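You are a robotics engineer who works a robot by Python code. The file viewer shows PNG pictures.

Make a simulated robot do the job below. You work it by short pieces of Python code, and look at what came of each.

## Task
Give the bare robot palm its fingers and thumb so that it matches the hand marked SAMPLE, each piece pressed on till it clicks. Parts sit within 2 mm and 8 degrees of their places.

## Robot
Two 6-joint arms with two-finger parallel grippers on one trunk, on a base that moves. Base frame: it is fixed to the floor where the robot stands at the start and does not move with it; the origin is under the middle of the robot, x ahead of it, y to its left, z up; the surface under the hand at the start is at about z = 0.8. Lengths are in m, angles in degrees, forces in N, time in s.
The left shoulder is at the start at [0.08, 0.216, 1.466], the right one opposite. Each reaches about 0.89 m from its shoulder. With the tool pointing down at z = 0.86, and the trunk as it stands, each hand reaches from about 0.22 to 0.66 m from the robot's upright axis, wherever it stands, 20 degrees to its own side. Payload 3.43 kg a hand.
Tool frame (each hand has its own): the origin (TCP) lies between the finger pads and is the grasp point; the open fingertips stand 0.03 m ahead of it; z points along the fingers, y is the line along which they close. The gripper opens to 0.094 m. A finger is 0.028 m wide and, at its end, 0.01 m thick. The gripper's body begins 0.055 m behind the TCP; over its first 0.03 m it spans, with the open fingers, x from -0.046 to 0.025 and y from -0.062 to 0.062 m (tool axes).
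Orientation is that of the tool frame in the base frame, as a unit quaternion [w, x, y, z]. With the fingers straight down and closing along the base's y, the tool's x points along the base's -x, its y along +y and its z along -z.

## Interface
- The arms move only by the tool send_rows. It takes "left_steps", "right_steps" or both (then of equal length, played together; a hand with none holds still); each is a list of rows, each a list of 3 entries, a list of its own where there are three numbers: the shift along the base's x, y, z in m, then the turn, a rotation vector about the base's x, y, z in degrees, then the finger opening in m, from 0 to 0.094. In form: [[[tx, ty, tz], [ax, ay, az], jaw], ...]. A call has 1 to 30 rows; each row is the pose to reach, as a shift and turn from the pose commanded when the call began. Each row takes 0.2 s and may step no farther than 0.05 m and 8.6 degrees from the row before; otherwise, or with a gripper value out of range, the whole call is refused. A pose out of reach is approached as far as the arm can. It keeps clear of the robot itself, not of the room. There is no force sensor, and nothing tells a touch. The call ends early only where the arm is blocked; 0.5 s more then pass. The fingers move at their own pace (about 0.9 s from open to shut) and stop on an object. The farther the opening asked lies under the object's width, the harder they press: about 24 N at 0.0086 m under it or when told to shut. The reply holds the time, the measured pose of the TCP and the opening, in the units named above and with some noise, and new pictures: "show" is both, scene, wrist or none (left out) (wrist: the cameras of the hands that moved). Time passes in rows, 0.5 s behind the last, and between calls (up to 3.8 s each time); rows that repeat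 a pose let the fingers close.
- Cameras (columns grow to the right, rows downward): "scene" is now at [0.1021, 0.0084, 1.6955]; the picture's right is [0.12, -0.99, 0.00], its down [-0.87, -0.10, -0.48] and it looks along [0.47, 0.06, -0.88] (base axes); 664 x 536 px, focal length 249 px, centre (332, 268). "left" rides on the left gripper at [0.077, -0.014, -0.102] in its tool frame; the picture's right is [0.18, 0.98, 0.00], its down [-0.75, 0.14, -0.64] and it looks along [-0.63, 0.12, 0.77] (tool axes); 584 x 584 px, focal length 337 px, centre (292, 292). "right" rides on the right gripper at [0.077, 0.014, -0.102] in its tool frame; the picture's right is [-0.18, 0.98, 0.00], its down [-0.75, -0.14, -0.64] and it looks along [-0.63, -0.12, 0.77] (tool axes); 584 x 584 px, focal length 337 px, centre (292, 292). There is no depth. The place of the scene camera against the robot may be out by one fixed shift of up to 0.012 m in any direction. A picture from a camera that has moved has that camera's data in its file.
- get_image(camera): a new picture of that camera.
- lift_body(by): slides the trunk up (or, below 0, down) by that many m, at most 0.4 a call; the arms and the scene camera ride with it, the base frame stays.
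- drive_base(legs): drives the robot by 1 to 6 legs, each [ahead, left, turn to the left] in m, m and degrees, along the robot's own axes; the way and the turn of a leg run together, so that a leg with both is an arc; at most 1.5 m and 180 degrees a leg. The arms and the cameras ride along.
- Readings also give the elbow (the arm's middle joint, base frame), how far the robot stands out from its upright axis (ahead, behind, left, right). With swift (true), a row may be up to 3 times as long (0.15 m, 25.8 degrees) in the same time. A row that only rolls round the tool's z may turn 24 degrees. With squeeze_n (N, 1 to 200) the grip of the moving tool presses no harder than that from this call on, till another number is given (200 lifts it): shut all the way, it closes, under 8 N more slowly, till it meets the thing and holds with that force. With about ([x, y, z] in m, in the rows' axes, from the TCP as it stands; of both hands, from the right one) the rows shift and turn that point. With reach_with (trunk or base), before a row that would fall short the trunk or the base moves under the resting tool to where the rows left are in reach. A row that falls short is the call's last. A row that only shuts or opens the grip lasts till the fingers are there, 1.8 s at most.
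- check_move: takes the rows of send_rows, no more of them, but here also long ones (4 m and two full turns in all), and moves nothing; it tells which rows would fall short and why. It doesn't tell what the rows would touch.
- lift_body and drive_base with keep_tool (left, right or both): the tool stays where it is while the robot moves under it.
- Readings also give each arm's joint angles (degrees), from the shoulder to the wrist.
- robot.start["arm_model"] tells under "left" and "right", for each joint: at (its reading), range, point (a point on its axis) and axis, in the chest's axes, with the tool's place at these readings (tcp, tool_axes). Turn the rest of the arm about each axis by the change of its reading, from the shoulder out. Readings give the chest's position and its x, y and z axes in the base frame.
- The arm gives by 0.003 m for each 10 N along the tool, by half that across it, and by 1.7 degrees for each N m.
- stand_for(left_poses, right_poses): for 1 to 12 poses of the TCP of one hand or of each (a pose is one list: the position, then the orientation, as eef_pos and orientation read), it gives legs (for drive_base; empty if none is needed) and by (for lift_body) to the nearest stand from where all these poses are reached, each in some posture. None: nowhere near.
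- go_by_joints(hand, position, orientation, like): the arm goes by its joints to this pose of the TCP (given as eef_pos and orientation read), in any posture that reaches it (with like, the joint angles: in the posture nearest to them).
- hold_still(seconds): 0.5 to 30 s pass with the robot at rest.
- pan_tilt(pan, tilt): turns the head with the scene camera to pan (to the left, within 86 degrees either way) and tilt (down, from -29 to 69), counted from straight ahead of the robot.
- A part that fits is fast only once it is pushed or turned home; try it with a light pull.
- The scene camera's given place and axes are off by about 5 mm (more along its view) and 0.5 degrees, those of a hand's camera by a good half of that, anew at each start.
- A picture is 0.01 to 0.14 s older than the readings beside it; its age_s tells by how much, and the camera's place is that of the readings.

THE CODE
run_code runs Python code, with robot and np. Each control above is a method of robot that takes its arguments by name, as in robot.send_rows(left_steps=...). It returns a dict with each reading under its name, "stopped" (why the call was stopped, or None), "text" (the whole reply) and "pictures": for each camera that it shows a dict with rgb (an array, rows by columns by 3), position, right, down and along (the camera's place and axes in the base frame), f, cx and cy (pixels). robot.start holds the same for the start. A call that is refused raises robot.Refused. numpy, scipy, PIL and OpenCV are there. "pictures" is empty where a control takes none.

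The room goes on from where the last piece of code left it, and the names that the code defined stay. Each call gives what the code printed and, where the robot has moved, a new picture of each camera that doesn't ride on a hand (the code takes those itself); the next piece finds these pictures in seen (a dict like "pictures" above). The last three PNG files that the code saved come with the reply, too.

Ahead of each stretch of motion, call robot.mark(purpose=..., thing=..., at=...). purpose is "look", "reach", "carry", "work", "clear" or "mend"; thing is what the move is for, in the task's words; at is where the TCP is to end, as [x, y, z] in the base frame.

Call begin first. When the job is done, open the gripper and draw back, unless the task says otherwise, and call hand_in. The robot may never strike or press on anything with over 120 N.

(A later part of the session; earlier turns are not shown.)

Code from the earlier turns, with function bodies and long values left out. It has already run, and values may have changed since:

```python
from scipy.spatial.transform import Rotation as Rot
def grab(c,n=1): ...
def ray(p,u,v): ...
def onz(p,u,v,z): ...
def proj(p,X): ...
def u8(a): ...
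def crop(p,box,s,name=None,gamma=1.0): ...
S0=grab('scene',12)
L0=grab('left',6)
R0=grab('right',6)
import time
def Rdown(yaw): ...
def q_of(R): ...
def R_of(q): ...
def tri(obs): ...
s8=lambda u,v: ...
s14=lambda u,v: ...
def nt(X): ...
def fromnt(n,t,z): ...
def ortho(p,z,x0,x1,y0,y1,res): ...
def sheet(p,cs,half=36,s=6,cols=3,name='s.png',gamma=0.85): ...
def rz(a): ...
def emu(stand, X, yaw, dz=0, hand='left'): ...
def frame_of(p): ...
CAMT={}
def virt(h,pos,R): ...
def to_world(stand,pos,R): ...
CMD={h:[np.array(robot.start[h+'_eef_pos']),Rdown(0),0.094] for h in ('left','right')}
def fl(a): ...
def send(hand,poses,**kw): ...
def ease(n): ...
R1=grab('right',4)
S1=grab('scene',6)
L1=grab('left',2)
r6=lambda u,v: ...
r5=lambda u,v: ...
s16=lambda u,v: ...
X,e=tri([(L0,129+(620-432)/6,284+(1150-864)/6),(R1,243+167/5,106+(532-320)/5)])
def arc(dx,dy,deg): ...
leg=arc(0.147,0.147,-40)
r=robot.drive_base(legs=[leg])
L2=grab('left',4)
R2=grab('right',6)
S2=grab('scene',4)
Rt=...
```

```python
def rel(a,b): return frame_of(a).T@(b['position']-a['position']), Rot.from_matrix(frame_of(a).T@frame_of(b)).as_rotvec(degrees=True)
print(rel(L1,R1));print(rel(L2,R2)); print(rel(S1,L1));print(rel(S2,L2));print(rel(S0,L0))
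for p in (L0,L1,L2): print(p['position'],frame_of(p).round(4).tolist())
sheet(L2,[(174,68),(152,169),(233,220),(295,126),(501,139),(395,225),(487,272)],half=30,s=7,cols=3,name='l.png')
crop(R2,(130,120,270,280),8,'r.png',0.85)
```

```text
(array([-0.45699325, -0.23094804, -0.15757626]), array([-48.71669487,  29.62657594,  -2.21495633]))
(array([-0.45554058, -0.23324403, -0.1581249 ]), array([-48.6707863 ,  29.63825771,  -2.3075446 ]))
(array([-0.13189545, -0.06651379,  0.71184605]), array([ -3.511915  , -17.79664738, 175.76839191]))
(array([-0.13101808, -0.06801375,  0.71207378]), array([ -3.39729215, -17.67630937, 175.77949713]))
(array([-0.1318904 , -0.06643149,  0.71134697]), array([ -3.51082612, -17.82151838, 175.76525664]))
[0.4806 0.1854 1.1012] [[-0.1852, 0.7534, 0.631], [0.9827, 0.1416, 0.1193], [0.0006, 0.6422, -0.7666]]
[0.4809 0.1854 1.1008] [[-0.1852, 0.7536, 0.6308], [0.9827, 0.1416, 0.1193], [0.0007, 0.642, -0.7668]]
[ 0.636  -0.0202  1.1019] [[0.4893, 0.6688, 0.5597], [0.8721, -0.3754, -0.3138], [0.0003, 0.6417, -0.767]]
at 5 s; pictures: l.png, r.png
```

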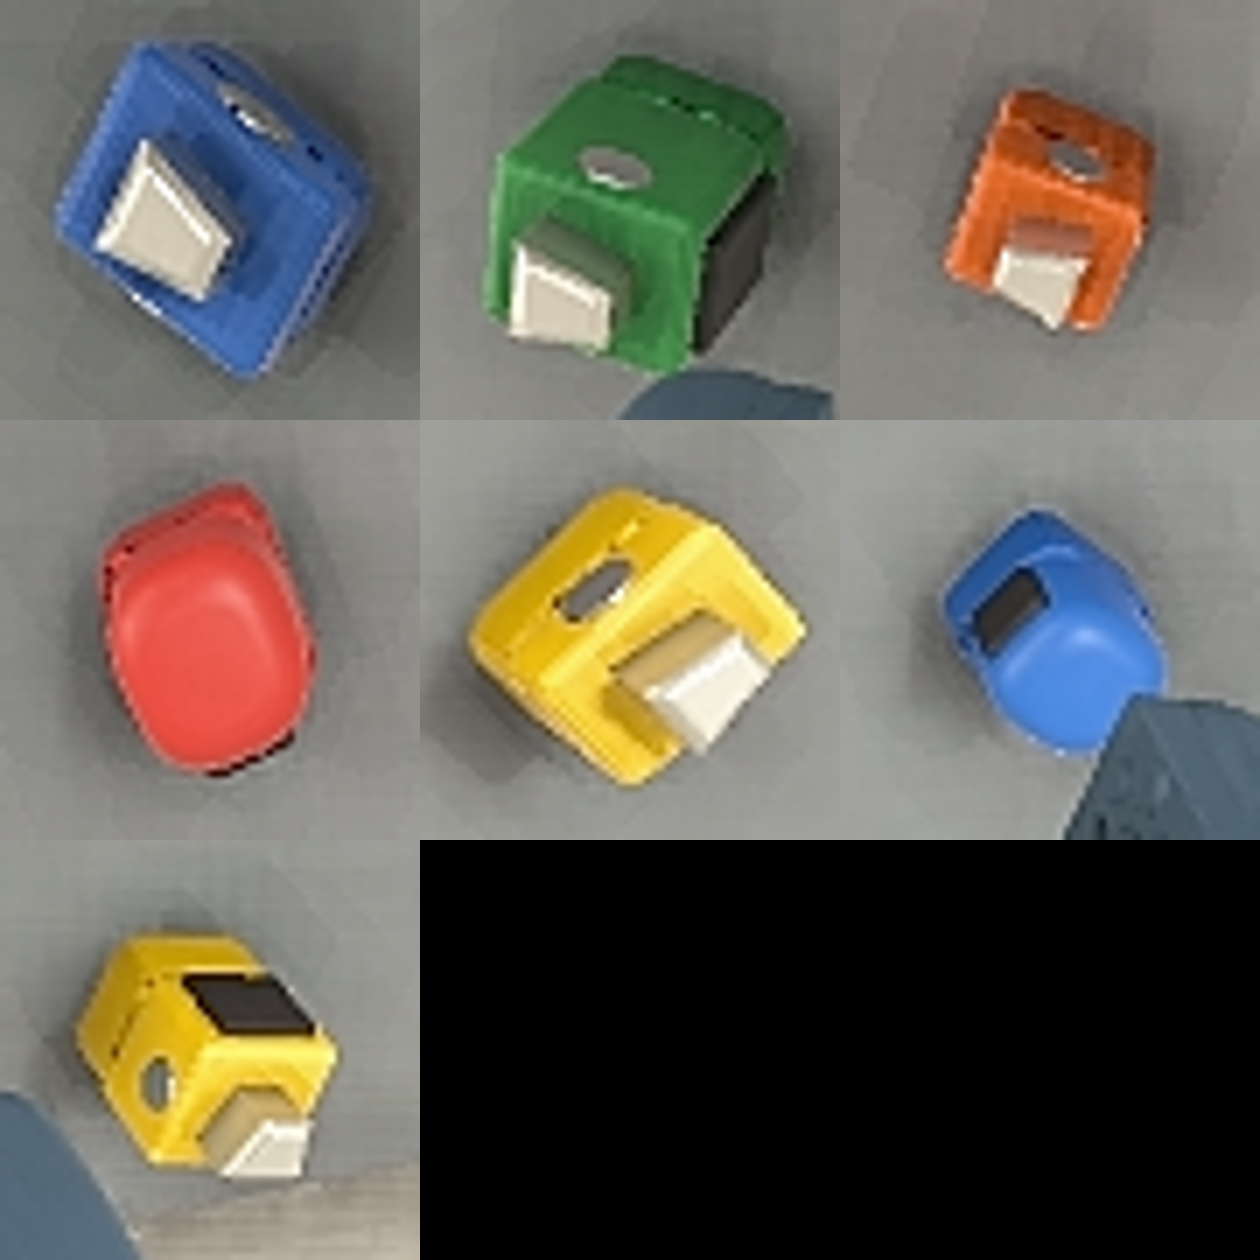

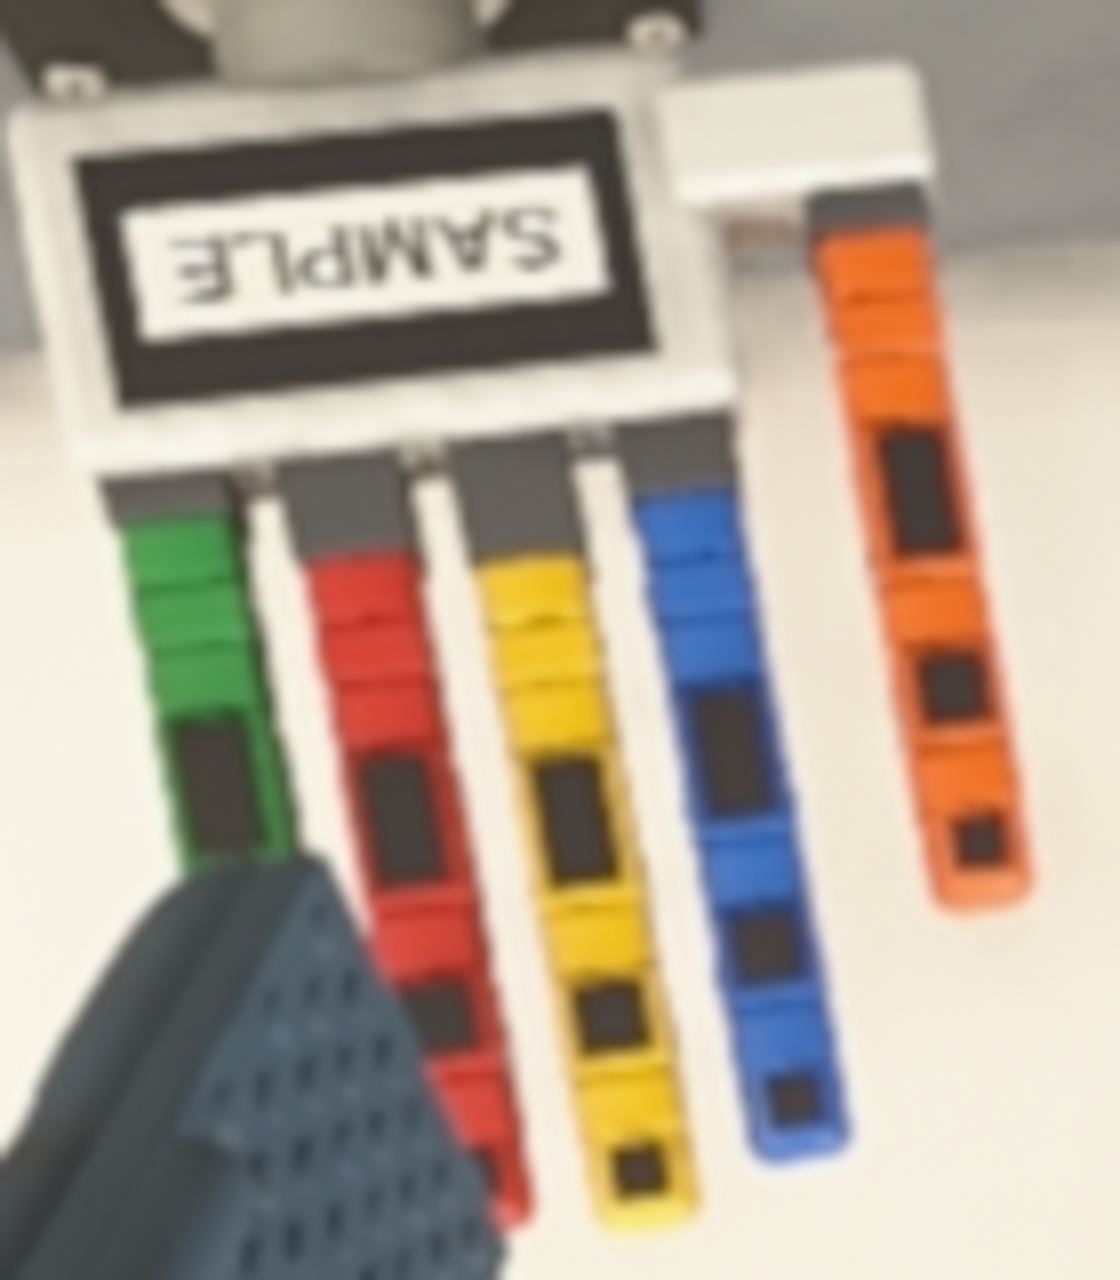

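```python
lib='''
import numpy as np, cv2, itertools
from scipy.spatial.transform import Rotation as Rot
from PIL import Image
f32=np.float32
def _norms(level):
    v=[c for c in itertools.product(range(-level,level+1),repeat=3) if max(map(abs,c))==level]
    v=np.array(v,float); return v/np.linalg.norm(v,axis=1)[:,None]
N1=_norms(1); N1=N1[np.abs(N1).min(1)<1e-6]; N2=_norms(2)
def rbox(c,h,r,mat,NN=N1):
    h=np.array(h,float); d=np.abs(NN)@(h-r)+r+NN@np.array(c,float)
    return dict(n=NN,d=d,mat=mat,c=np.array(c,float),rad=np.linalg.norm(h))
NB=np.vstack([np.eye(3),-np.eye(3)])
def peg(z0,G):
    a,b,l,h,ch,ox=G['pb']/2,G['pf']/2,G['pl']/2,G['ph'],G['pc'],G['po']
    s=np.array([(a-b),2*l]); s/=np.linalg.norm(s)
    n=[[1,0,0],[-1,0,0],[s[0],s[1],0],[s[0],-s[1],0]]
    d=[l+ox,l-ox,s[0]*(l+ox)+s[1]*b,s[0]*(l+ox)+s[1]*b]
    for i in range(4):
        m=np.array(n[i])+[0,0,1]; n.append(list(m/2**.5)); d.append((d[i]+z0+h-ch)/2**.5)
    n+=[[0,0,1],[0,0,-1]]; d+=[z0+h,-z0+1e-3]
    return dict(n=np.array(n,float),d=np.array(d),mat='peg',c=np.array([0,0,z0+h/2]),rad=0.011)
def pin(z,W,G):
    a=np.arange(10)*np.pi/5; n=np.c_[np.cos(a),0*a,np.sin(a)]; d=G['pr']+n[:,2]*z
    return dict(n=np.vstack([n,[[0,1,0],[0,-1,0]]]),d=np.r_[d,W/2+G['pp'],W/2+G['pp']],mat='pin',c=np.array([0,0,z]),rad=W/2+0.003)
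def solids(kind,G):
    if kind=='S':
        return [rbox([0,0,-0.012],[G['sD']/2,G['sW']/2,0.012],G['sr'],'seat'),peg(0,G)]
    H=G['H'+kind]; hl=G['hl']
    S=[rbox([0,0,hl/2],[G['Dl']/2,G['Wl']/2,hl/2],G['rl'],'body')]
    if kind=='T':
        z0=G['tz']
        S.append(rbox([0,0,(H+z0)/2],[G['tD']/2,G['tW']/2,(H-z0)/2],G['tr'],'body',N2))
        S.append(rbox([G['tpx']-0.002,0,(G['tp0']+G['tp1'])/2],[0.002,G['tpw']/2,(G['tp1']-G['tp0'])/2],0,'pad',NB))
        return S
    z0=G['z0']
    S.append(rbox([0,0,(H+z0)/2],[G['D']/2,G['W']/2,(H-z0)/2],G['r'],'body'))
    S.append(peg(H,G)); S.append(pin(H-G['pz'],G['W'],G))
    if kind!='K':
        a,b=G['pad0'],H-G['pad1']
        S.append(rbox([G['padx']-0.002,0,(a+b)/2],[0.002,G['padw']/2,(b-a)/2],0,'pad',NB))
    return S
class View:
    def __init__(s,p,box,ss=3,sig=0.45,mask=None):
        u0,v0,u1,v1=[int(round(x)) for x in box]
        Hh,Ww=p['rgb'].shape[:2]
        u0=max(u0,0);v0=max(v0,0);u1=min(u1,Ww);v1=min(v1,Hh)
        s.p=p;s.box=(u0,v0,u1,v1);s.ss=ss;s.sig=sig
        s.w,s.h=u1-u0,v1-v0
        u=u0+(np.arange(s.w*ss)+.5)/ss; v=v0+(np.arange(s.h*ss)+.5)/ss
        U,V=np.meshgrid(u,v)
        # small fixed jitter against stair effects
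        rs=np.random.RandomState(0); U=U+rs.uniform(-.5,.5,U.shape)/ss; V=V+rs.uniform(-.5,.5,U.shape)/ss
        D=p['along']+((U-p['cx'])/p['f'])[...,None]*p['right']+((V-p['cy'])/p['f'])[...,None]*p['down']
        s.D=(D/np.linalg.norm(D,axis=-1,keepdims=True)).reshape(-1,3).astype(f32)
        s.o=np.array(p['position'],float)
        s.img=p['rgb'][v0:v1,u0:u1].astype(f32)
        s.mask=np.ones((s.h,s.w),bool) if mask is None else mask[v0:v1,u0:u1].copy()
    def cast(s,objs):
        n=len(s.D); tb=np.full(n,9,f32); lab=np.full(n,-1,np.int32); info=[]
        for oi,(S,pos,R) in enumerate(objs):
            o=R.T@(s.o-pos)
            for so in S:
                base=len(info); info+= [(oi,so['mat'],nn,id(so)) for nn in so['n']]
                c=(R@so['c']+pos-s.o); L=np.linalg.norm(c)
                idx=np.nonzero(s.D@(c/L).astype(f32)>np.sqrt(max(1-(so['rad']/L)**2,0)))[0]
                if not len(idx): continue
                den=(so['n']@R.T).astype(f32)@s.D[idx].T
                num=(so['d']-so['n']@o).astype(f32)
                fr=num<0
                if not fr.any(): continue
                with np.errstate(divide='ignore',invalid='ignore'):
                    df=den[fr]; tf=np.where(df<0,num[fr,None]/df,f32(99))
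                    db=den[~fr]; tx=np.where(db>0,num[~fr,None]/db,f32(98)).min(0)
                k=tf.argmax(0); te=tf.max(0)
                ok=(te<tx)&(te<tb[idx]); ii=idx[ok]
                tb[ii]=te[ok]; lab[ii]=base+np.nonzero(fr)[0][k[ok]]
        return lab,info,tb
    def down(s,A):
        A=A.reshape(s.h*s.ss,s.w*s.ss,-1); out=[]
        for i in range(0,A.shape[2],4):
            B=cv2.resize(np.ascontiguousarray(A[...,i:i+4]),(s.w,s.h),interpolation=cv2.INTER_AREA)
            B=cv2.GaussianBlur(B,(0,0),s.sig); out.append(B.reshape(s.h,s.w,-1))
        return np.concatenate(out,2)
    def table(s,info):
        cols={}; rows=[]
        for li,(oi,mat,n,sid) in enumerate(info):
            x,y,z=n
            if mat in('body','seat'):
                ft=[1,x*.5,y*.5,z*.5,x*x*.3,y*y*.3,x*y*.3,x*z*.3,y*z*.3]
                e=[((oi,mat,j),v) for j,v in enumerate(ft)]
                if np.abs(n).max()>0.999: e.append(((oi,mat,'f',li),.3))
            elif mat=='peg': e=[((oi,mat),1),((oi,mat,li),.6)]
            elif mat=='fin': e=[((oi,mat),1),((oi,mat,li),.3)]
            else: e=[((oi,mat),1),((oi,mat,'n'),.3*abs(y if mat=='pin' else x))]
            rows.append([(cols.setdefault(k,len(cols)),v) for k,v in e])
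        Tb=np.zeros((len(info)+1,len(cols)+1),f32)
        for i,e in enumerate(rows):
            for j,v in e: Tb[i,j]=v
        Tb[-1,-1]=1
        return Tb
    def bgbasis(s,step):
        key=('bg',step)
        if getattr(s,'_k',None)!=key:
            nu,nv=int(np.ceil(s.w/step))+1,int(np.ceil(s.h/step))+1
            bu=np.clip(1-np.abs(np.linspace(0,nu-1,s.w)[:,None]-np.arange(nu)),0,1)
            bv=np.clip(1-np.abs(np.linspace(0,nv-1,s.h)[:,None]-np.arange(nv)),0,1)
            s._B=np.einsum('va,ub->vuab',bv,bu).reshape(s.h,s.w,-1).astype(f32); s._k=key
        return s._B
    def colours(s,objs,step=10,use=None,band=3):
        lab,info,_=s.cast(objs); Tb=s.table(info)
        live=np.abs(Tb[np.unique(lab)]).sum(0)>0; live[-1]=True; Tb=Tb[:,live]
        F=s.down(Tb[lab]); bg=F[...,-1]; B=s.bgbasis(step)
        if use is None: fg=bg<0.5
        else:
            sel=np.array([i[0] in use for i in info]+[False]); fg=s.down(sel[lab].astype(f32))[...,0]>0.5
        s.sel=(cv2.dilate(fg.astype(np.uint8),cv2.getStructuringElement(cv2.MORPH_ELLIPSE,(2*band+1,2*band+1)))>0)&s.mask
        big=(cv2.dilate(s.sel.astype(np.uint8),np.ones((5,5),np.uint8))>0)&s.mask
        A=np.concatenate([F,bg[...,None]*B*.5],2)[big].astype(float); y=s.img[big].astype(float)
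        w=np.ones(len(A))
        for _ in range(3):
            Aw=A*w[:,None]; C=np.linalg.solve(Aw.T@A+0.02*np.eye(A.shape[1]),Aw.T@y)
            e=np.linalg.norm(A@C-y,axis=1); w=1/(1+(e/25)**2)
        k=F.shape[2]
        s.LC=np.c_[Tb@C[:k],Tb[:,-1]].astype(f32); s.BG=(B@(C[k:]*.5)).astype(f32); s.Aout=np.concatenate([F,bg[...,None]*B*.5],2)[s.sel]
    def render(s,objs):
        lab,_,_=s.cast(objs); F=s.down(s.LC[lab]); return F[...,:3]+F[...,3:]*s.BG
    def outline(s,objs,scale=7,gamma=.85,use=None):
        v=View(s.p,s.box,ss=scale); u0,v0,u1,v1=s.box
        U,V=np.meshgrid(u0+(np.arange(v.w*scale)+.5)/scale,v0+(np.arange(v.h*scale)+.5)/scale);p=s.p
        D=p['along']+((U-p['cx'])/p['f'])[...,None]*p['right']+((V-p['cy'])/p['f'])[...,None]*p['down']
        v.D=(D/np.linalg.norm(D,axis=-1,keepdims=True)).reshape(-1,3).astype(f32)
        lab,info,_=v.cast(objs); ids={}
        g=np.array([ids.setdefault((i[3],i[1]=='peg' and i[2][2]>0.5),len(ids)) for i in info]+[-1])[lab].reshape(v.h*scale,-1)
        e=np.zeros(g.shape,bool); e[1:]|=g[1:]!=g[:-1]; e[:,1:]|=g[:,1:]!=g[:,:-1]
        im=cv2.resize(255*(np.clip(s.img,0,255)/255)**gamma,None,fx=scale,fy=scale,interpolation=cv2.INTER_CUBIC)
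        m=cv2.resize(s.mask.astype(np.uint8),None,fx=scale,fy=scale,interpolation=cv2.INTER_NEAREST)>0
        im[~m]*=0.75
        im[e]=[255,0,255]
        return np.clip(im,0,255).astype(np.uint8)
def fit(views,build,x0,steps,iters=8,prior=None,cs=22,use=None,verbose=False,band=3,step=10):
    """build(x,i)->objs for view i; steps: finite difference sizes; prior: sigma about x0"""
    x=np.array(x0,float); steps=np.array(steps,float); n=len(x)
    for it in range(iters):
        Hs=np.zeros((n,n)); g=np.zeros(n); cost=0; cnt=0
        for i,v in enumerate(views):
            objs=build(x,i); v.colours(objs,use=use,band=band,step=step)
            r=(v.img-v.render(objs))[v.sel]; e=np.linalg.norm(r,axis=1); w=1/(1+(e/(cs*(2 if it<iters//3 else 1)))**2)
            cost+=np.sum(np.log1p((e/cs)**2)); cnt+=len(e)
            act=getattr(v,'act',range(n)); J=np.zeros((len(r),3,n))
            for j in act:
                d=np.zeros(n); d[j]=steps[j]
                J[...,j]=((v.render(build(x+d,i))-v.render(build(x-d,i)))/2)[v.sel]
            A=v.Aout.astype(float); Aw=A*w[:,None]; Jf=J.reshape(len(r),-1)
            Jf=Jf-A@np.linalg.solve(Aw.T@A+0.5*np.eye(A.shape[1]),Aw.T@Jf); J=Jf.reshape(J.shape)
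            Jw=J*w[:,None,None]
            Hs+=np.einsum('pcj,pck->jk',Jw,J)/cs**2; g+=np.einsum('pcj,pc->j',Jw,r)/cs**2
        if prior is not None:
            pw=(steps/np.array(prior))**2; Hs+=np.diag(pw); g-=pw*(x-np.array(x0))/steps
        dx=np.linalg.solve(Hs+1e-2*np.eye(n),g)*1.5; dx=np.clip(dx,-6,6); x=x+dx*steps
        if verbose: print(it,round(cost/cnt,4),np.abs(dx).max().round(2))
        if np.abs(dx).max()<0.06 and it>=iters//3: break
    return x,np.sqrt(np.diag(np.linalg.inv(Hs+1e-2*np.eye(n))))*steps,cost/cnt
def tile(ims,cols,name):
    h=max(i.shape[0] for i in ims); w=max(i.shape[1] for i in ims); rows=(len(ims)+cols-1)//cols
    o=np.zeros((h*rows,w*cols,3),np.uint8)
    for k,i in enumerate(ims): o[(k//cols)*h:(k//cols)*h+i.shape[0],(k%cols)*w:(k%cols)*w+i.shape[1]]=i
    Image.fromarray(o).save(name)
def Rz(a):
    c,s=np.cos(np.radians(a)),np.sin(np.radians(a)); return np.array([[c,-s,0],[s,c,0],[0,0,1.]])
'''
open('fitlib.py','w').write(lib); exec(lib)
G=dict(pb=.011,pf=.007,pl=.0095,ph=.008,pc=.001,po=0.,pr=.003,pp=.0005,pz=.005,sD=.024,sW=.022,sr=.001,HK=.021,HL=.038,HM=.029,HT=.028,hl=.011,Dl=.022,Wl=.018,rl=.001,z0=.011,D=.022,W=.018,r=.0015,
 pad0=.014,pad1=.003,padx=.012,padw=.012,tz=.006,tD=.021,tW=.017,tr=.005,tpx=.0115,tp0=.014,tp1=.023,tpw=.009)
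def yaw_from(p,a,b,z):
    d=onz(p,*b,z)-onz(p,*a,z); return np.degrees(np.arctan2(d[1],d[0]))
# (picture, kind, name, peg-top/back pixel, front pixel) 
c7=lambda c,u,v:(c[0]-30+(u%420)/7,c[1]-30+(v%420)/7); c6=lambda c,u,v:(c[0]-36+(u%432)/6,c[1]-36+(v%432)/6)
OBS=[]
for p,cf,c,nm,kind,a,b in [
 (L2,c7,(174,68),'B_K','K',(120,193),(218,270)),(L2,c7,(152,169),'G_L','L',(512,290),(611,322)),(L2,c7,(233,220),'O_K','K',(1072,293),(998,268)),
 (L2,c7,(501,139),'Y_K','K',(735,708),(678,656)),(L2,c7,(487,272),'Y_M','M',(262,1178),(288,1120)),
 (L0,c6,(527,39),'B_M','M',(373,233),(275,228)),(L0,c6,(204,120),'O_L','L',(565,268),(654,280)),(L0,c6,(100,169),'R_L','L',(985,256),(1003,330)),(L0,c6,(288,231),'Y_L','L',(1080,714),(1084,770)),
 (L2,c7,(295,126),'R_T','T',(185,580),(245,735)),(L0,c6,(338,128),'O_T','T',(195,740),(255,605)),(L0,c6,(447,136),'G_T','T',(730,635),(610,720)),(L0,c6,(239,305),'Y_T','T',(230,1150),(190,1095)),(L2,c7,(395,225),'B_T','T',(1115,715),(1045,640))]:
    zt=0.8+G['H'+kind]+(0 if kind=='T' else G['ph'])
    A,B=cf(c,*a),cf(c,*b); X=(onz(p,*A,zt)+onz(p,*B,zt))/2
    cc=proj(p,[X[0],X[1],(0.8+zt)/2])
    OBS.append(dict(p=p,nm=nm,kind=kind,x=np.array([X[0],X[1],yaw_from(p,A,B,zt)]),v=View(p,(cc[0]-34,cc[1]-34,cc[0]+34,cc[1]+34))))
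def pobj(kind,x,z=0.8,G_=None): return (solids(kind,G_ or G),np.array([x[0],x[1],z]),Rz(x[2]))
t0=time.time()
for o in OBS:
    o['x'],sd,c=fit([o['v']],lambda x,i:[pobj(o['kind'],x)],o['x'],[2e-4,2e-4,1.],iters=10); print(o['nm'],o['x'].round(4),round(c,3))
print(time.time()-t0)
tile([o['v'].outline([pobj(o['kind'],o['x'])],5) for o in OBS],4,'s.png')
```

```text
B_K [ 0.6226 -0.1096 21.7538] 0.747
G_L [ 0.6689 -0.1723 40.9645] 0.611
O_K [   0.743    -0.1443 -144.0708] 0.747
Y_K [ 7.91000e-01  8.98000e-02 -1.53513e+02] 1.087
Y_M [9.223000e-01 5.490000e-02 1.500831e+02] 1.043
B_M [  0.4665   0.3444 -82.8889] 0.784
O_L [ 0.5565  0.1324 94.3134] 0.708
R_L [ 0.6108  0.0467 -1.7405] 0.505
Y_L [ 0.6395  0.2122 14.997 ] 0.84
R_T [ 0.6987 -0.0522 -4.4813] 0.437
O_T [  0.5439   0.2341 171.241 ] 0.485
G_T [  0.5345   0.3216 -42.0086] 0.475
Y_T [   0.7481    0.1739 -141.1993] 0.747
B_T [ 8.228000e-01 -1.060000e-02 -1.569762e+02] 0.543
12.144098997116089
at 5 s; pictures: s.png
```

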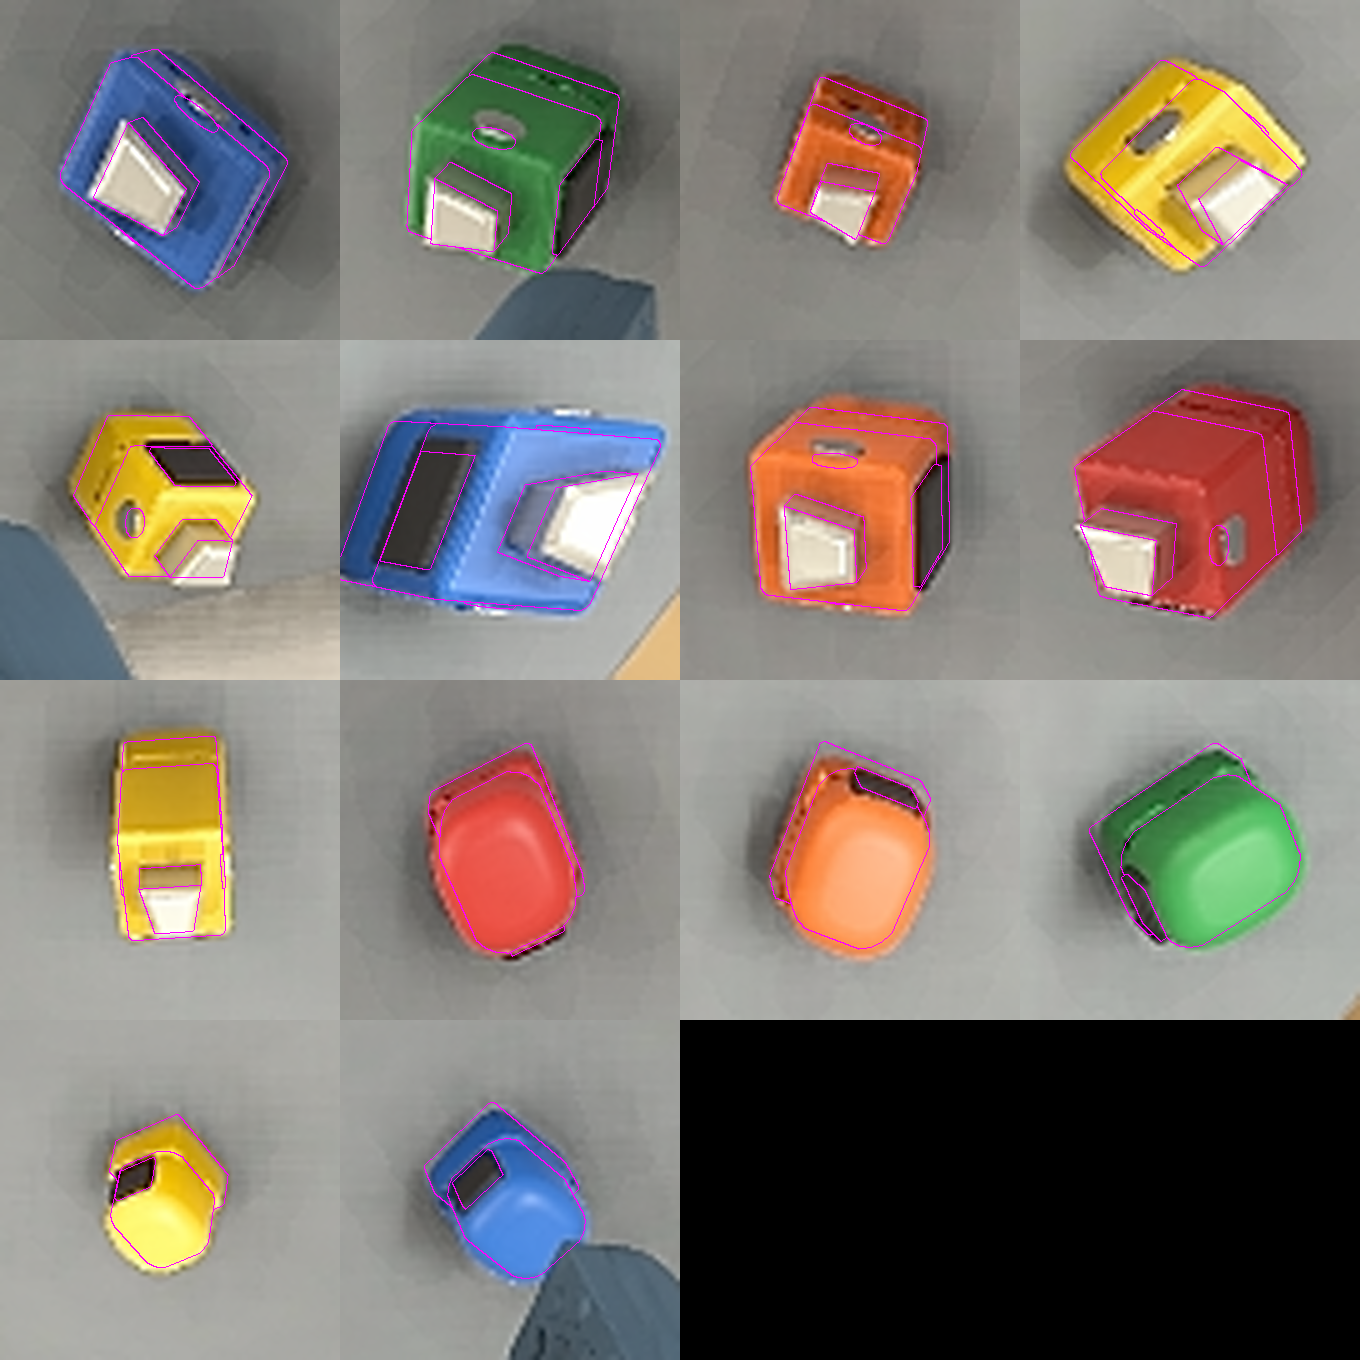

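```python
_solids=solids
def solids(kind,G):
    g=dict(G)
    for k,v in G.items():
        if k.endswith('_'+kind): g[k[:-2]]=v
    return _solids(kind,g)
for k in 'KLMT':
    for q in ('D','W','Dl','Wl','padx','padw'): G[q+'_'+k]=G[q]
def geofit(obs,keys,iters=8,pri=0.002):
    nk=len(keys); x0=np.r_[[G[k] for k in keys],np.concatenate([o['x'] for o in obs])]
    def gg(x): g=dict(G); g.update(zip(keys,x[:nk])); return g
    for i,o in enumerate(obs):
        o['v'].act=[j for j,k in enumerate(keys) if not((len(k)>2 and k[-2]=='_' and k[-1]!=o['kind']) or (k[0]=='H' and k[1]!=o['kind']))]+[nk+3*i+j for j in range(3)]
    x,sd,c=fit([o['v'] for o in obs],lambda x,i:[pobj(obs[i]['kind'],x[nk+3*i:nk+3*i+3],obs[i].get('z',0.8),gg(x))],x0,[2e-4]*nk+[2e-4,2e-4,1.]*len(obs),iters=iters,prior=[pri]*nk+[1,1,100]*len(obs))
    G.update(zip(keys,x[:nk]))
    for i,o in enumerate(obs): o['x']=x[nk+3*i:nk+3*i+3]; del o['v'].act
    print('cost',c,{k:(round(G[k]*1e3,2),round(s*1e3,2)) for k,s in zip(keys,sd)})
t0=time.time()
geofit([o for o in OBS if o['kind']!='T'],['pb','pf','pl','ph','po','pz','pr','HK','HL','HM','hl','z0','r','pad0','pad1']+[q+'_'+k for k in 'KLM' for q in('D','W','Dl','Wl')]+['padx_L','padx_M','padw_L','padw_M'],iters=10)
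print(time.time()-t0)
```

```text
cost 0.5846058 {'pb': (np.float64(11.85), np.float64(0.04)), 'pf': (np.float64(7.38), np.float64(0.04)), 'pl': (np.float64(10.12), np.float64(0.02)), 'ph': (np.float64(9.26), np.float64(0.04)), 'po': (np.float64(-0.05), np.float64(0.02)), 'pz': (np.float64(7.17), np.float64(0.08)), 'pr': (np.float64(4.05), np.float64(0.05)), 'HK': (np.float64(20.98), np.float64(0.06)), 'HL': (np.float64(37.8), np.float64(0.05)), 'HM': (np.float64(29.56), np.float64(0.06)), 'hl': (np.float64(11.33), np.float64(0.09)), 'z0': (np.float64(9.49), np.float64(0.11)), 'r': (np.float64(2.43), np.float64(0.03)), 'pad0': (np.float64(12.29), np.float64(0.11)), 'pad1': (np.float64(3.63), np.float64(0.06)), 'D_K': (np.float64(21.97), np.float64(0.05)), 'W_K': (np.float64(20.27), np.float64(0.05)), 'Dl_K': (np.float64(22.15), np.float64(0.07)), 'Wl_K': (np.float64(18.93), np.float64(0.1)), 'D_L': (np.float64(22.5), np.float64(0.03)), 'W_L': (np.float64(20.11), np.float64(0.04)), 'Dl_L': (np.float64(22.06), np.float64(0.1)), 'Wl_L': (np.float64(18.53), np.float64(0.12)), 'D_M': (np.float64(22.17), np.float64(0.06)), 'W_M': (np.float64(19.02), np.float64(0.05)), 'Dl_M': (np.float64(21.33), np.float64(0.14)), 'Wl_M': (np.float64(18.56), np.float64(0.1)), 'padx_L': (np.float64(12.65), np.float64(0.04)), 'padx_M': (np.float64(12.5), np.float64(0.06)), 'padw_L': (np.float64(14.32), np.float64(0.09)), 'padw_M': (np.float64(13.51), np.float64(0.09))}
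43.36919951438904
at 5 s; pictures: none, as the robot has not moved
```

```python
geofit([o for o in OBS if o['kind']=='T'],['HT','Dl_T','Wl_T','tz','tD','tW','tr','tpx','tp0','tp1','tpw'],iters=12)
for o in OBS: print(o['nm'],o['x'].round(4))
tile([o['v'].outline([pobj(o['kind'],o['x'])],5) for o in OBS],4,'s.png')
```

```text
cost 0.41136223 {'HT': (np.float64(29.95), np.float64(0.08)), 'Dl_T': (np.float64(20.21), np.float64(0.07)), 'Wl_T': (np.float64(18.24), np.float64(0.07)), 'tz': (np.float64(4.83), np.float64(0.18)), 'tD': (np.float64(21.22), np.float64(0.05)), 'tW': (np.float64(19.41), np.float64(0.05)), 'tr': (np.float64(6.73), np.float64(0.06)), 'tpx': (np.float64(12.11), np.float64(0.05)), 'tp0': (np.float64(13.39), np.float64(0.13)), 'tp1': (np.float64(23.02), np.float64(0.11)), 'tpw': (np.float64(10.67), np.float64(0.08))}
B_K [ 0.6227 -0.1096 22.0763]
G_L [ 0.6687 -0.172  39.7722]
O_K [ 7.432000e-01 -1.444000e-01 -1.445455e+02]
Y_K [ 7.909000e-01  8.990000e-02 -1.541966e+02]
Y_M [9.223000e-01 5.470000e-02 1.484704e+02]
B_M [  0.4665   0.3444 -84.0457]
O_L [ 0.5563  0.1323 93.5017]
R_L [ 0.6107  0.047  -1.2265]
Y_L [ 0.6397  0.2122 14.7891]
R_T [ 0.6983 -0.0525 -4.6613]
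O_T [  0.5447   0.2343 172.8823]
G_T [  0.5345   0.322  -45.0255]
Y_T [   0.7488    0.1736 -140.2749]
B_T [ 8.233000e-01 -1.070000e-02 -1.551434e+02]
at 5 s; pictures: s.png
```

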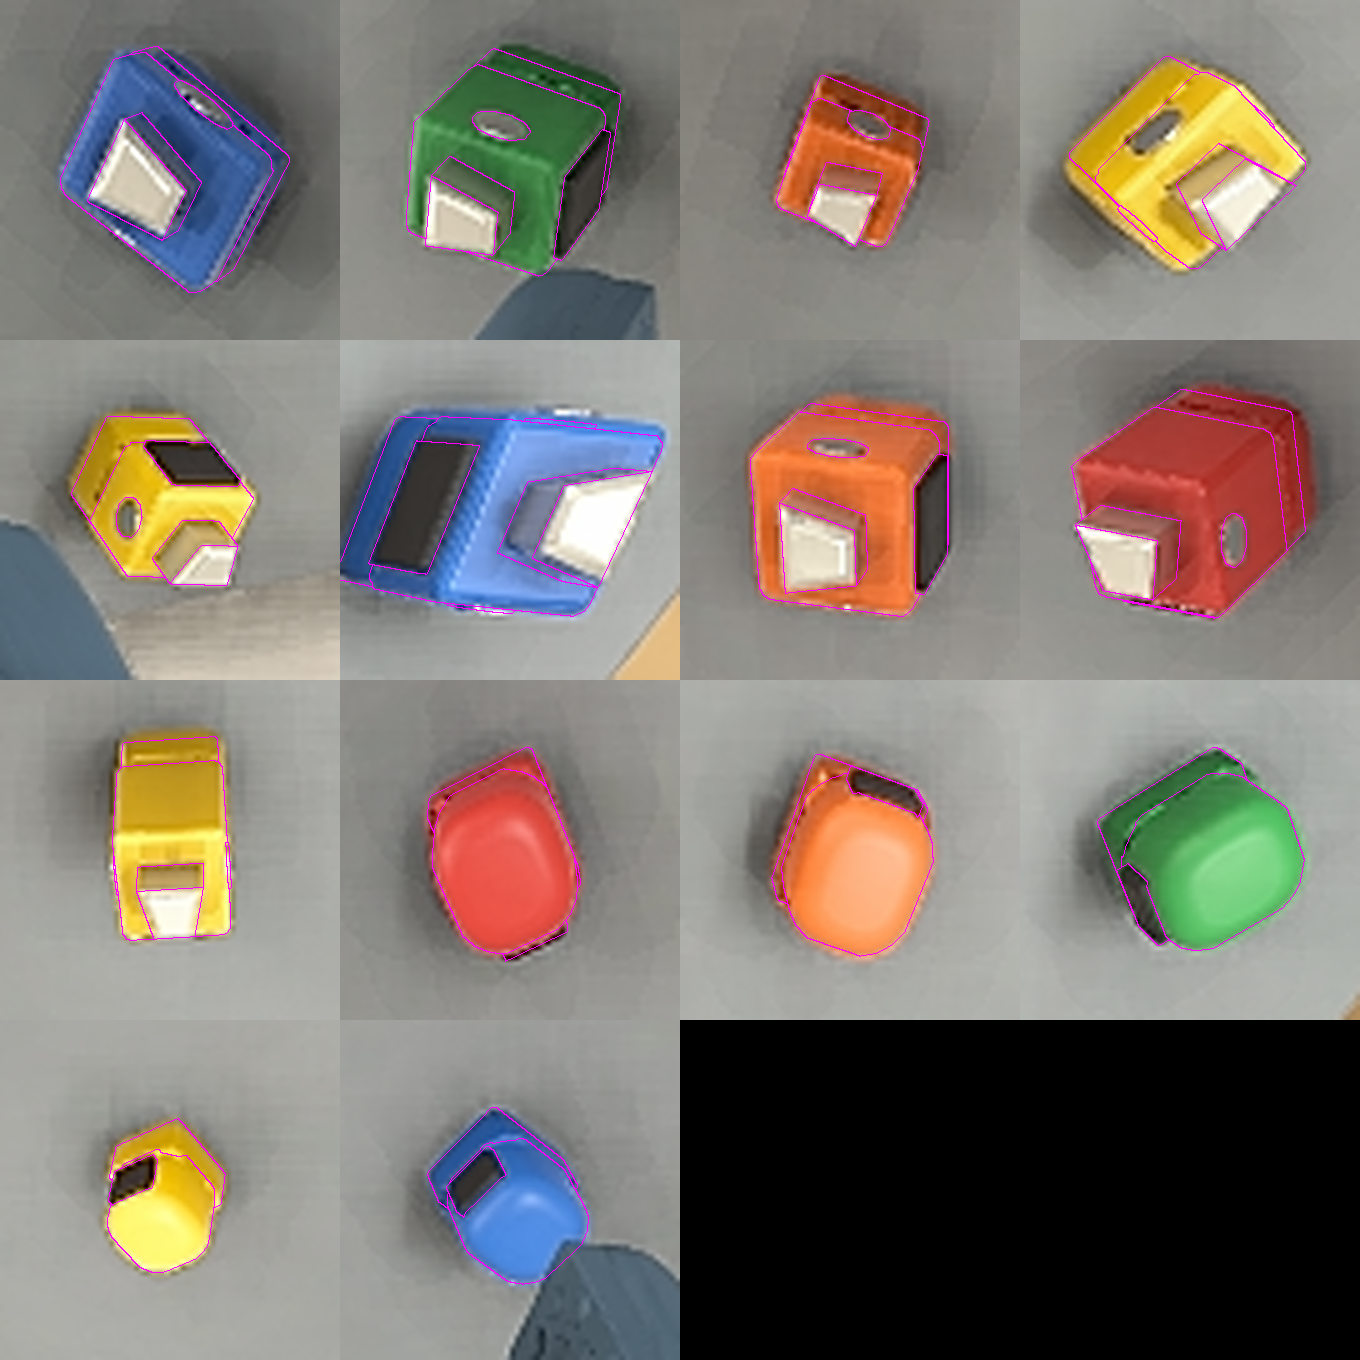

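```python
G.update(HL=.042,HM=.031,HK=.022,pc=.001,r=.002)
for o in OBS:
    if o['kind']=='L':
        d=o['x'][:2]-o['p']['position'][:2]; o['x'][:2]-=d*0.004/0.26
geofit([o for o in OBS if o['kind']!='T'],['pb','pf','pl','ph','pc','pz','HK','HL','HM','hl','z0','r','pad0','pad1']+[q+'_'+k for k in 'KLM' for q in('D','W','Dl','Wl')]+['padx_L','padx_M'],iters=12)
tile([o['v'].outline([pobj(o['kind'],o['x'])],5) for o in OBS[:9]],3,'s.png')
sheet(L0,[(165,228),(410,268)],half=45,s=8,cols=2,name='l.png',gamma=0.6)
MT=CAMT['left'][1]; print(MT)
```

```text
cost 0.5547607 {'pb': (np.float64(11.52), np.float64(0.04)), 'pf': (np.float64(7.01), np.float64(0.04)), 'pl': (np.float64(10.03), np.float64(0.02)), 'ph': (np.float64(9.8), np.float64(0.04)), 'pc': (np.float64(1.29), np.float64(0.02)), 'pz': (np.float64(6.83), np.float64(0.08)), 'HK': (np.float64(22.01), np.float64(0.06)), 'HL': (np.float64(41.5), np.float64(0.04)), 'HM': (np.float64(30.36), np.float64(0.06)), 'hl': (np.float64(11.48), np.float64(0.12)), 'z0': (np.float64(10.52), np.float64(0.1)), 'r': (np.float64(2.45), np.float64(0.03)), 'pad0': (np.float64(13.1), np.float64(0.12)), 'pad1': (np.float64(3.66), np.float64(0.05)), 'D_K': (np.float64(21.94), np.float64(0.05)), 'W_K': (np.float64(20.45), np.float64(0.05)), 'Dl_K': (np.float64(21.38), np.float64(0.1)), 'Wl_K': (np.float64(19.14), np.float64(0.09)), 'D_L': (np.float64(22.13), np.float64(0.03)), 'W_L': (np.float64(20.11), np.float64(0.04)), 'Dl_L': (np.float64(19.84), np.float64(0.11)), 'Wl_L': (np.float64(18.97), np.float64(0.09)), 'D_M': (np.float64(22.16), np.float64(0.06)), 'W_M': (np.float64(19.85), np.float64(0.04)), 'Dl_M': (np.float64(20.6), np.float64(0.13)), 'Wl_M': (np.float64(18.42), np.float64(0.11)), 'padx_L': (np.float64(12.57), np.float64(0.03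)), 'padx_M': (np.float64(12.71), np.float64(0.06))}
[[ 1.852e-01 -7.534e-01 -6.310e-01]
 [ 9.827e-01  1.416e-01  1.193e-01]
 [-6.000e-04 -6.422e-01  7.666e-01]]
at 5 s; pictures: s.png, l.png
```

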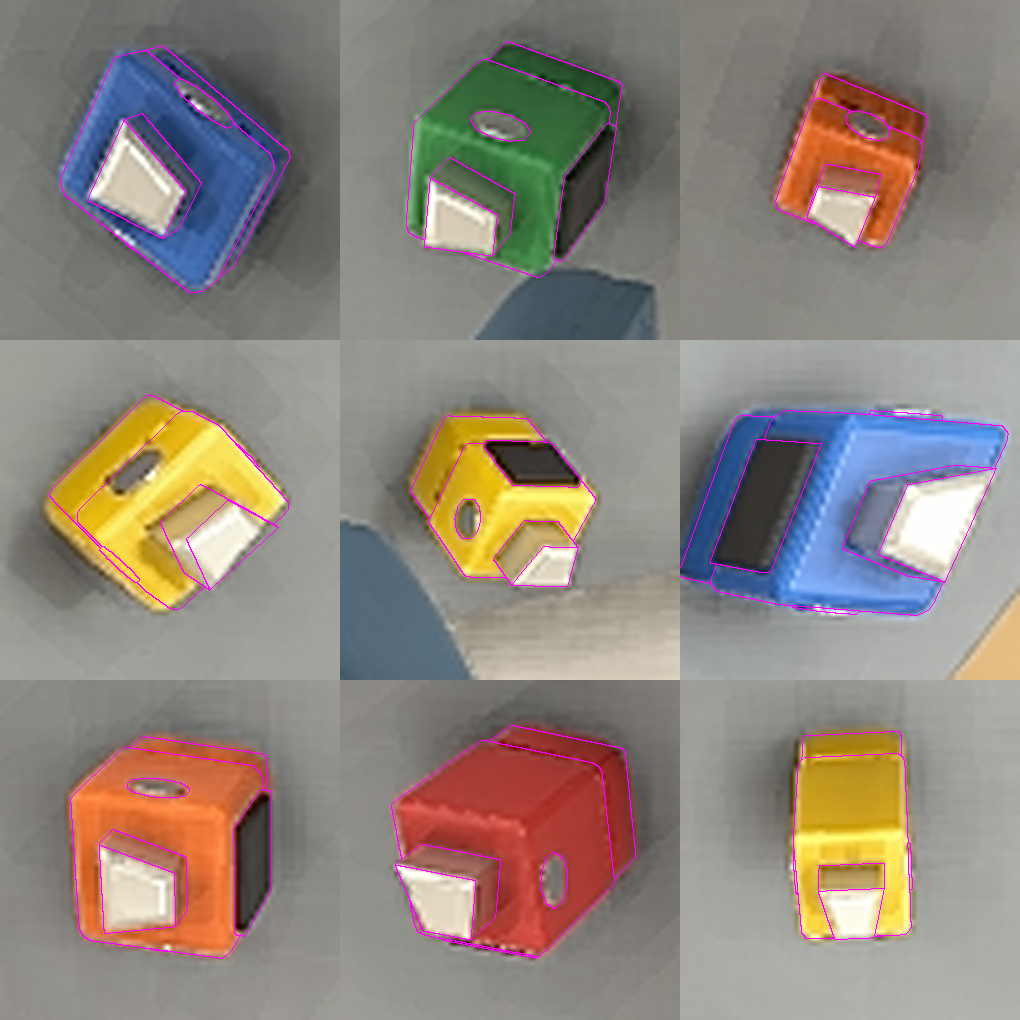

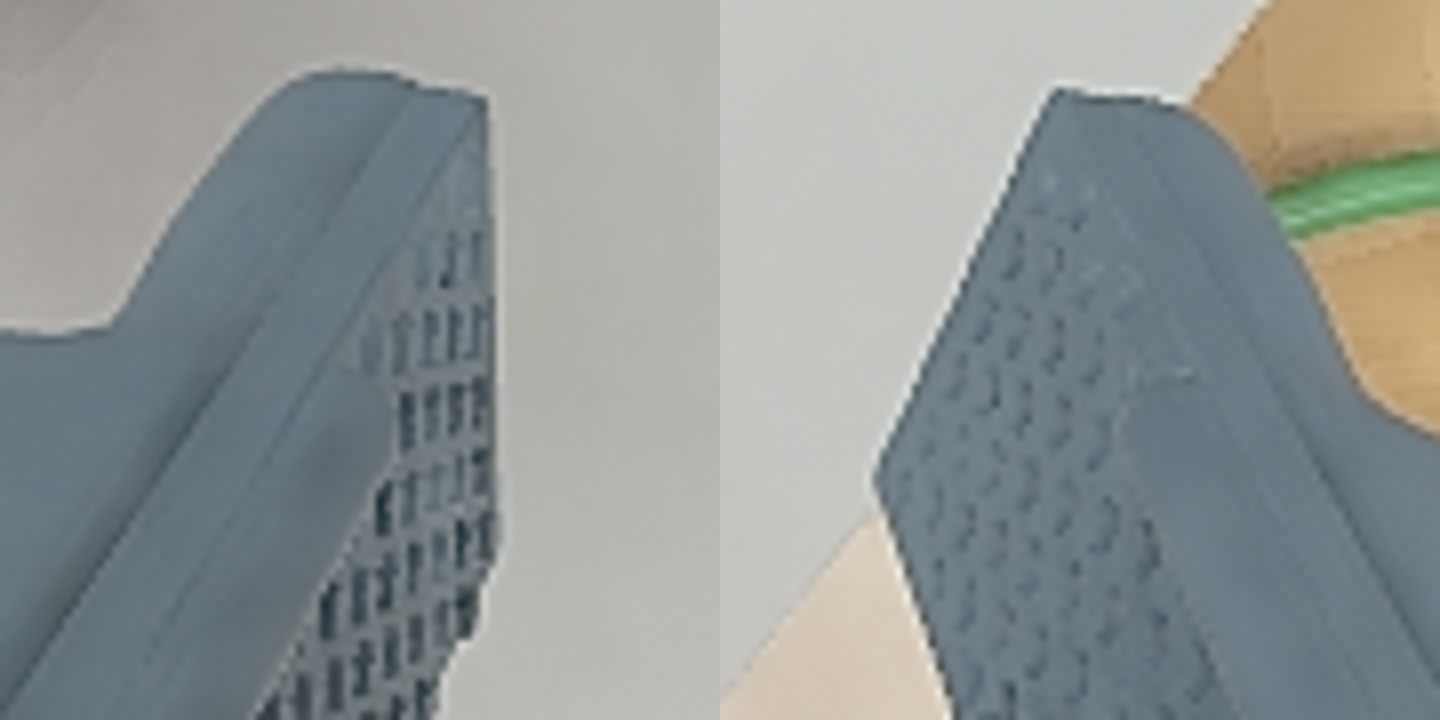

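```python
from scipy.optimize import least_squares
tipuv=np.array([[120+487/8,183+98/8],[120+497/8,183+555/8],[365+338/8,223+88/8],[365+154/8,223+482/8]])
def tcam(t,M): return dict(position=np.array(t),right=M[:,0],down=M[:,1],along=M[:,2],f=336.7,cx=292,cy=292)
def res(x):
    w=x[3]; X=np.array([[w,-.047,.03],[-w,-.047,.03],[w,.047,.03],[-w,.047,.03]])
    M=Rot.from_rotvec(x[4:7],degrees=True).as_matrix()@MT
    return np.r_[(proj(tcam(x[:3],M),X)-tipuv).ravel()/0.5,x[4:7]/0.3]
s=least_squares(res,[.077,-.014,-.102,.014,0,0,0]);print(s.x.round(4),s.fun.round(2))
for o in OBS: print(o['nm'],o['x'].round(4))
# same pieces in two left views, and the sample / palm in the right views
print(tri([(L0,129+(620-432)/6,284+(1150-864)/6),(L2,*c7((501,139),706,683))]))
print(tri([(L0,4+0,237+0),(L2,295,126)]))
```

```text
[ 0.0761 -0.0147 -0.0953  0.0135 -0.0147 -0.0003 -0.    ] [-0.15 -0.2   0.19  0.14 -0.15  0.17  0.15 -0.1  -0.05 -0.   -0.  ]
B_K [ 0.6227 -0.1092 22.0594]
G_L [ 0.6683 -0.17   39.7299]
O_K [ 7.428000e-01 -1.441000e-01 -1.442186e+02]
Y_K [ 7.905000e-01  8.990000e-02 -1.547504e+02]
Y_M [9.217000e-01 5.450000e-02 1.485844e+02]
B_M [  0.4661   0.3442 -82.9865]
O_L [ 0.5554  0.1331 93.1794]
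R_L [ 0.6087  0.049  -1.497 ]
Y_L [ 0.6373  0.2119 13.6054]
R_T [ 0.6983 -0.0525 -4.6613]
O_T [  0.5447   0.2343 172.8823]
G_T [  0.5345   0.322  -45.0255]
Y_T [   0.7488    0.1736 -140.2749]
B_T [ 8.233000e-01 -1.070000e-02 -1.551434e+02]
(array([0.78935398, 0.08835014, 0.83137051]), [array([-0.1, -0.3]), array([0.4, 0.3])])
(array([ 0.69535558, -0.05231839,  0.82186235]), [array([1.3, 1.3]), array([-1.8, -0.9])])
at 5 s; pictures: none, as the robot has not moved
```

```python
sheet(R1,[(174,268),(419,228)],half=45,s=8,cols=2,name='r.png',gamma=0.7)
```

```text
at 5 s; pictures: r.png
```

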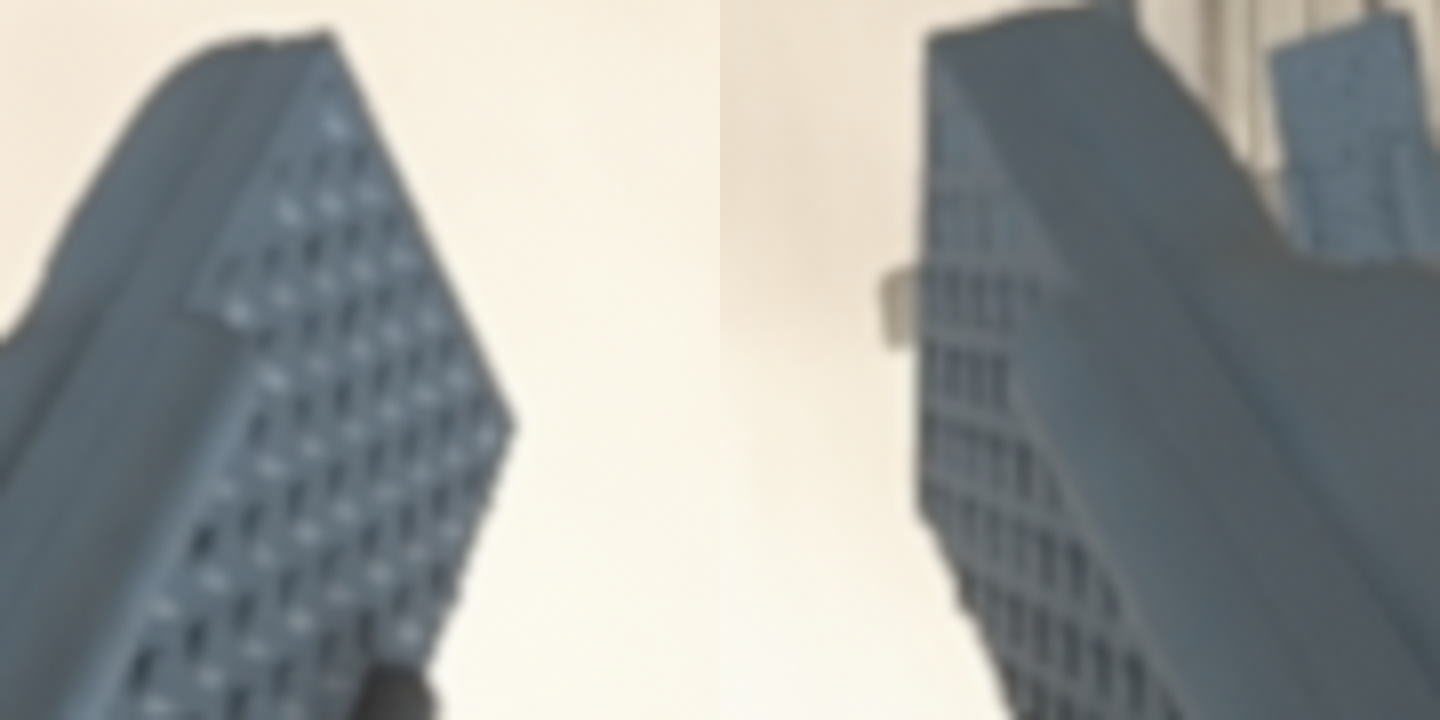

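```python
tipuvR=np.array([[129+332/8,223+28/8],[129+518/8,223+428/8],[374+205/8,183+35/8],[374+197/8,183+510/8]])
MR=CAMT['right'][1]
def resR(x):
    w=x[3]; X=np.array([[w,-.047,.03],[-w,-.047,.03],[w,.047,.03],[-w,.047,.03]])
    M=Rot.from_rotvec(x[4:7],degrees=True).as_matrix()@MR
    return np.r_[(proj(tcam(x[:3],M),X)-tipuvR).ravel()/0.5,x[4:7]/0.3]
s2=least_squares(resR,[.077,.014,-.102,.014,0,0,0]);print(s2.x.round(4),s2.fun.round(2))
# left hand's far finger tip as the right camera saw it: intersect with plane y=0.1998+0.047
for u,v in [(374+548/8,183+50/8),(374+688/8,183+10/8)]:
    d=ray(R1,u,v); X=R1['position']+d*(0.2468-R1['position'][1])/d[1]; print(X.round(4))
```

```text
[ 0.0724  0.0165 -0.0955  0.0135  0.176   0.0285 -0.1969] [-0.25 -0.22  0.33  0.66  0.2   0.29 -0.28 -0.71  0.59  0.1  -0.66]
[0.5716 0.2468 0.9687]
[0.5427 0.2468 0.97  ]
at 5 s; pictures: none, as the robot has not moved
```

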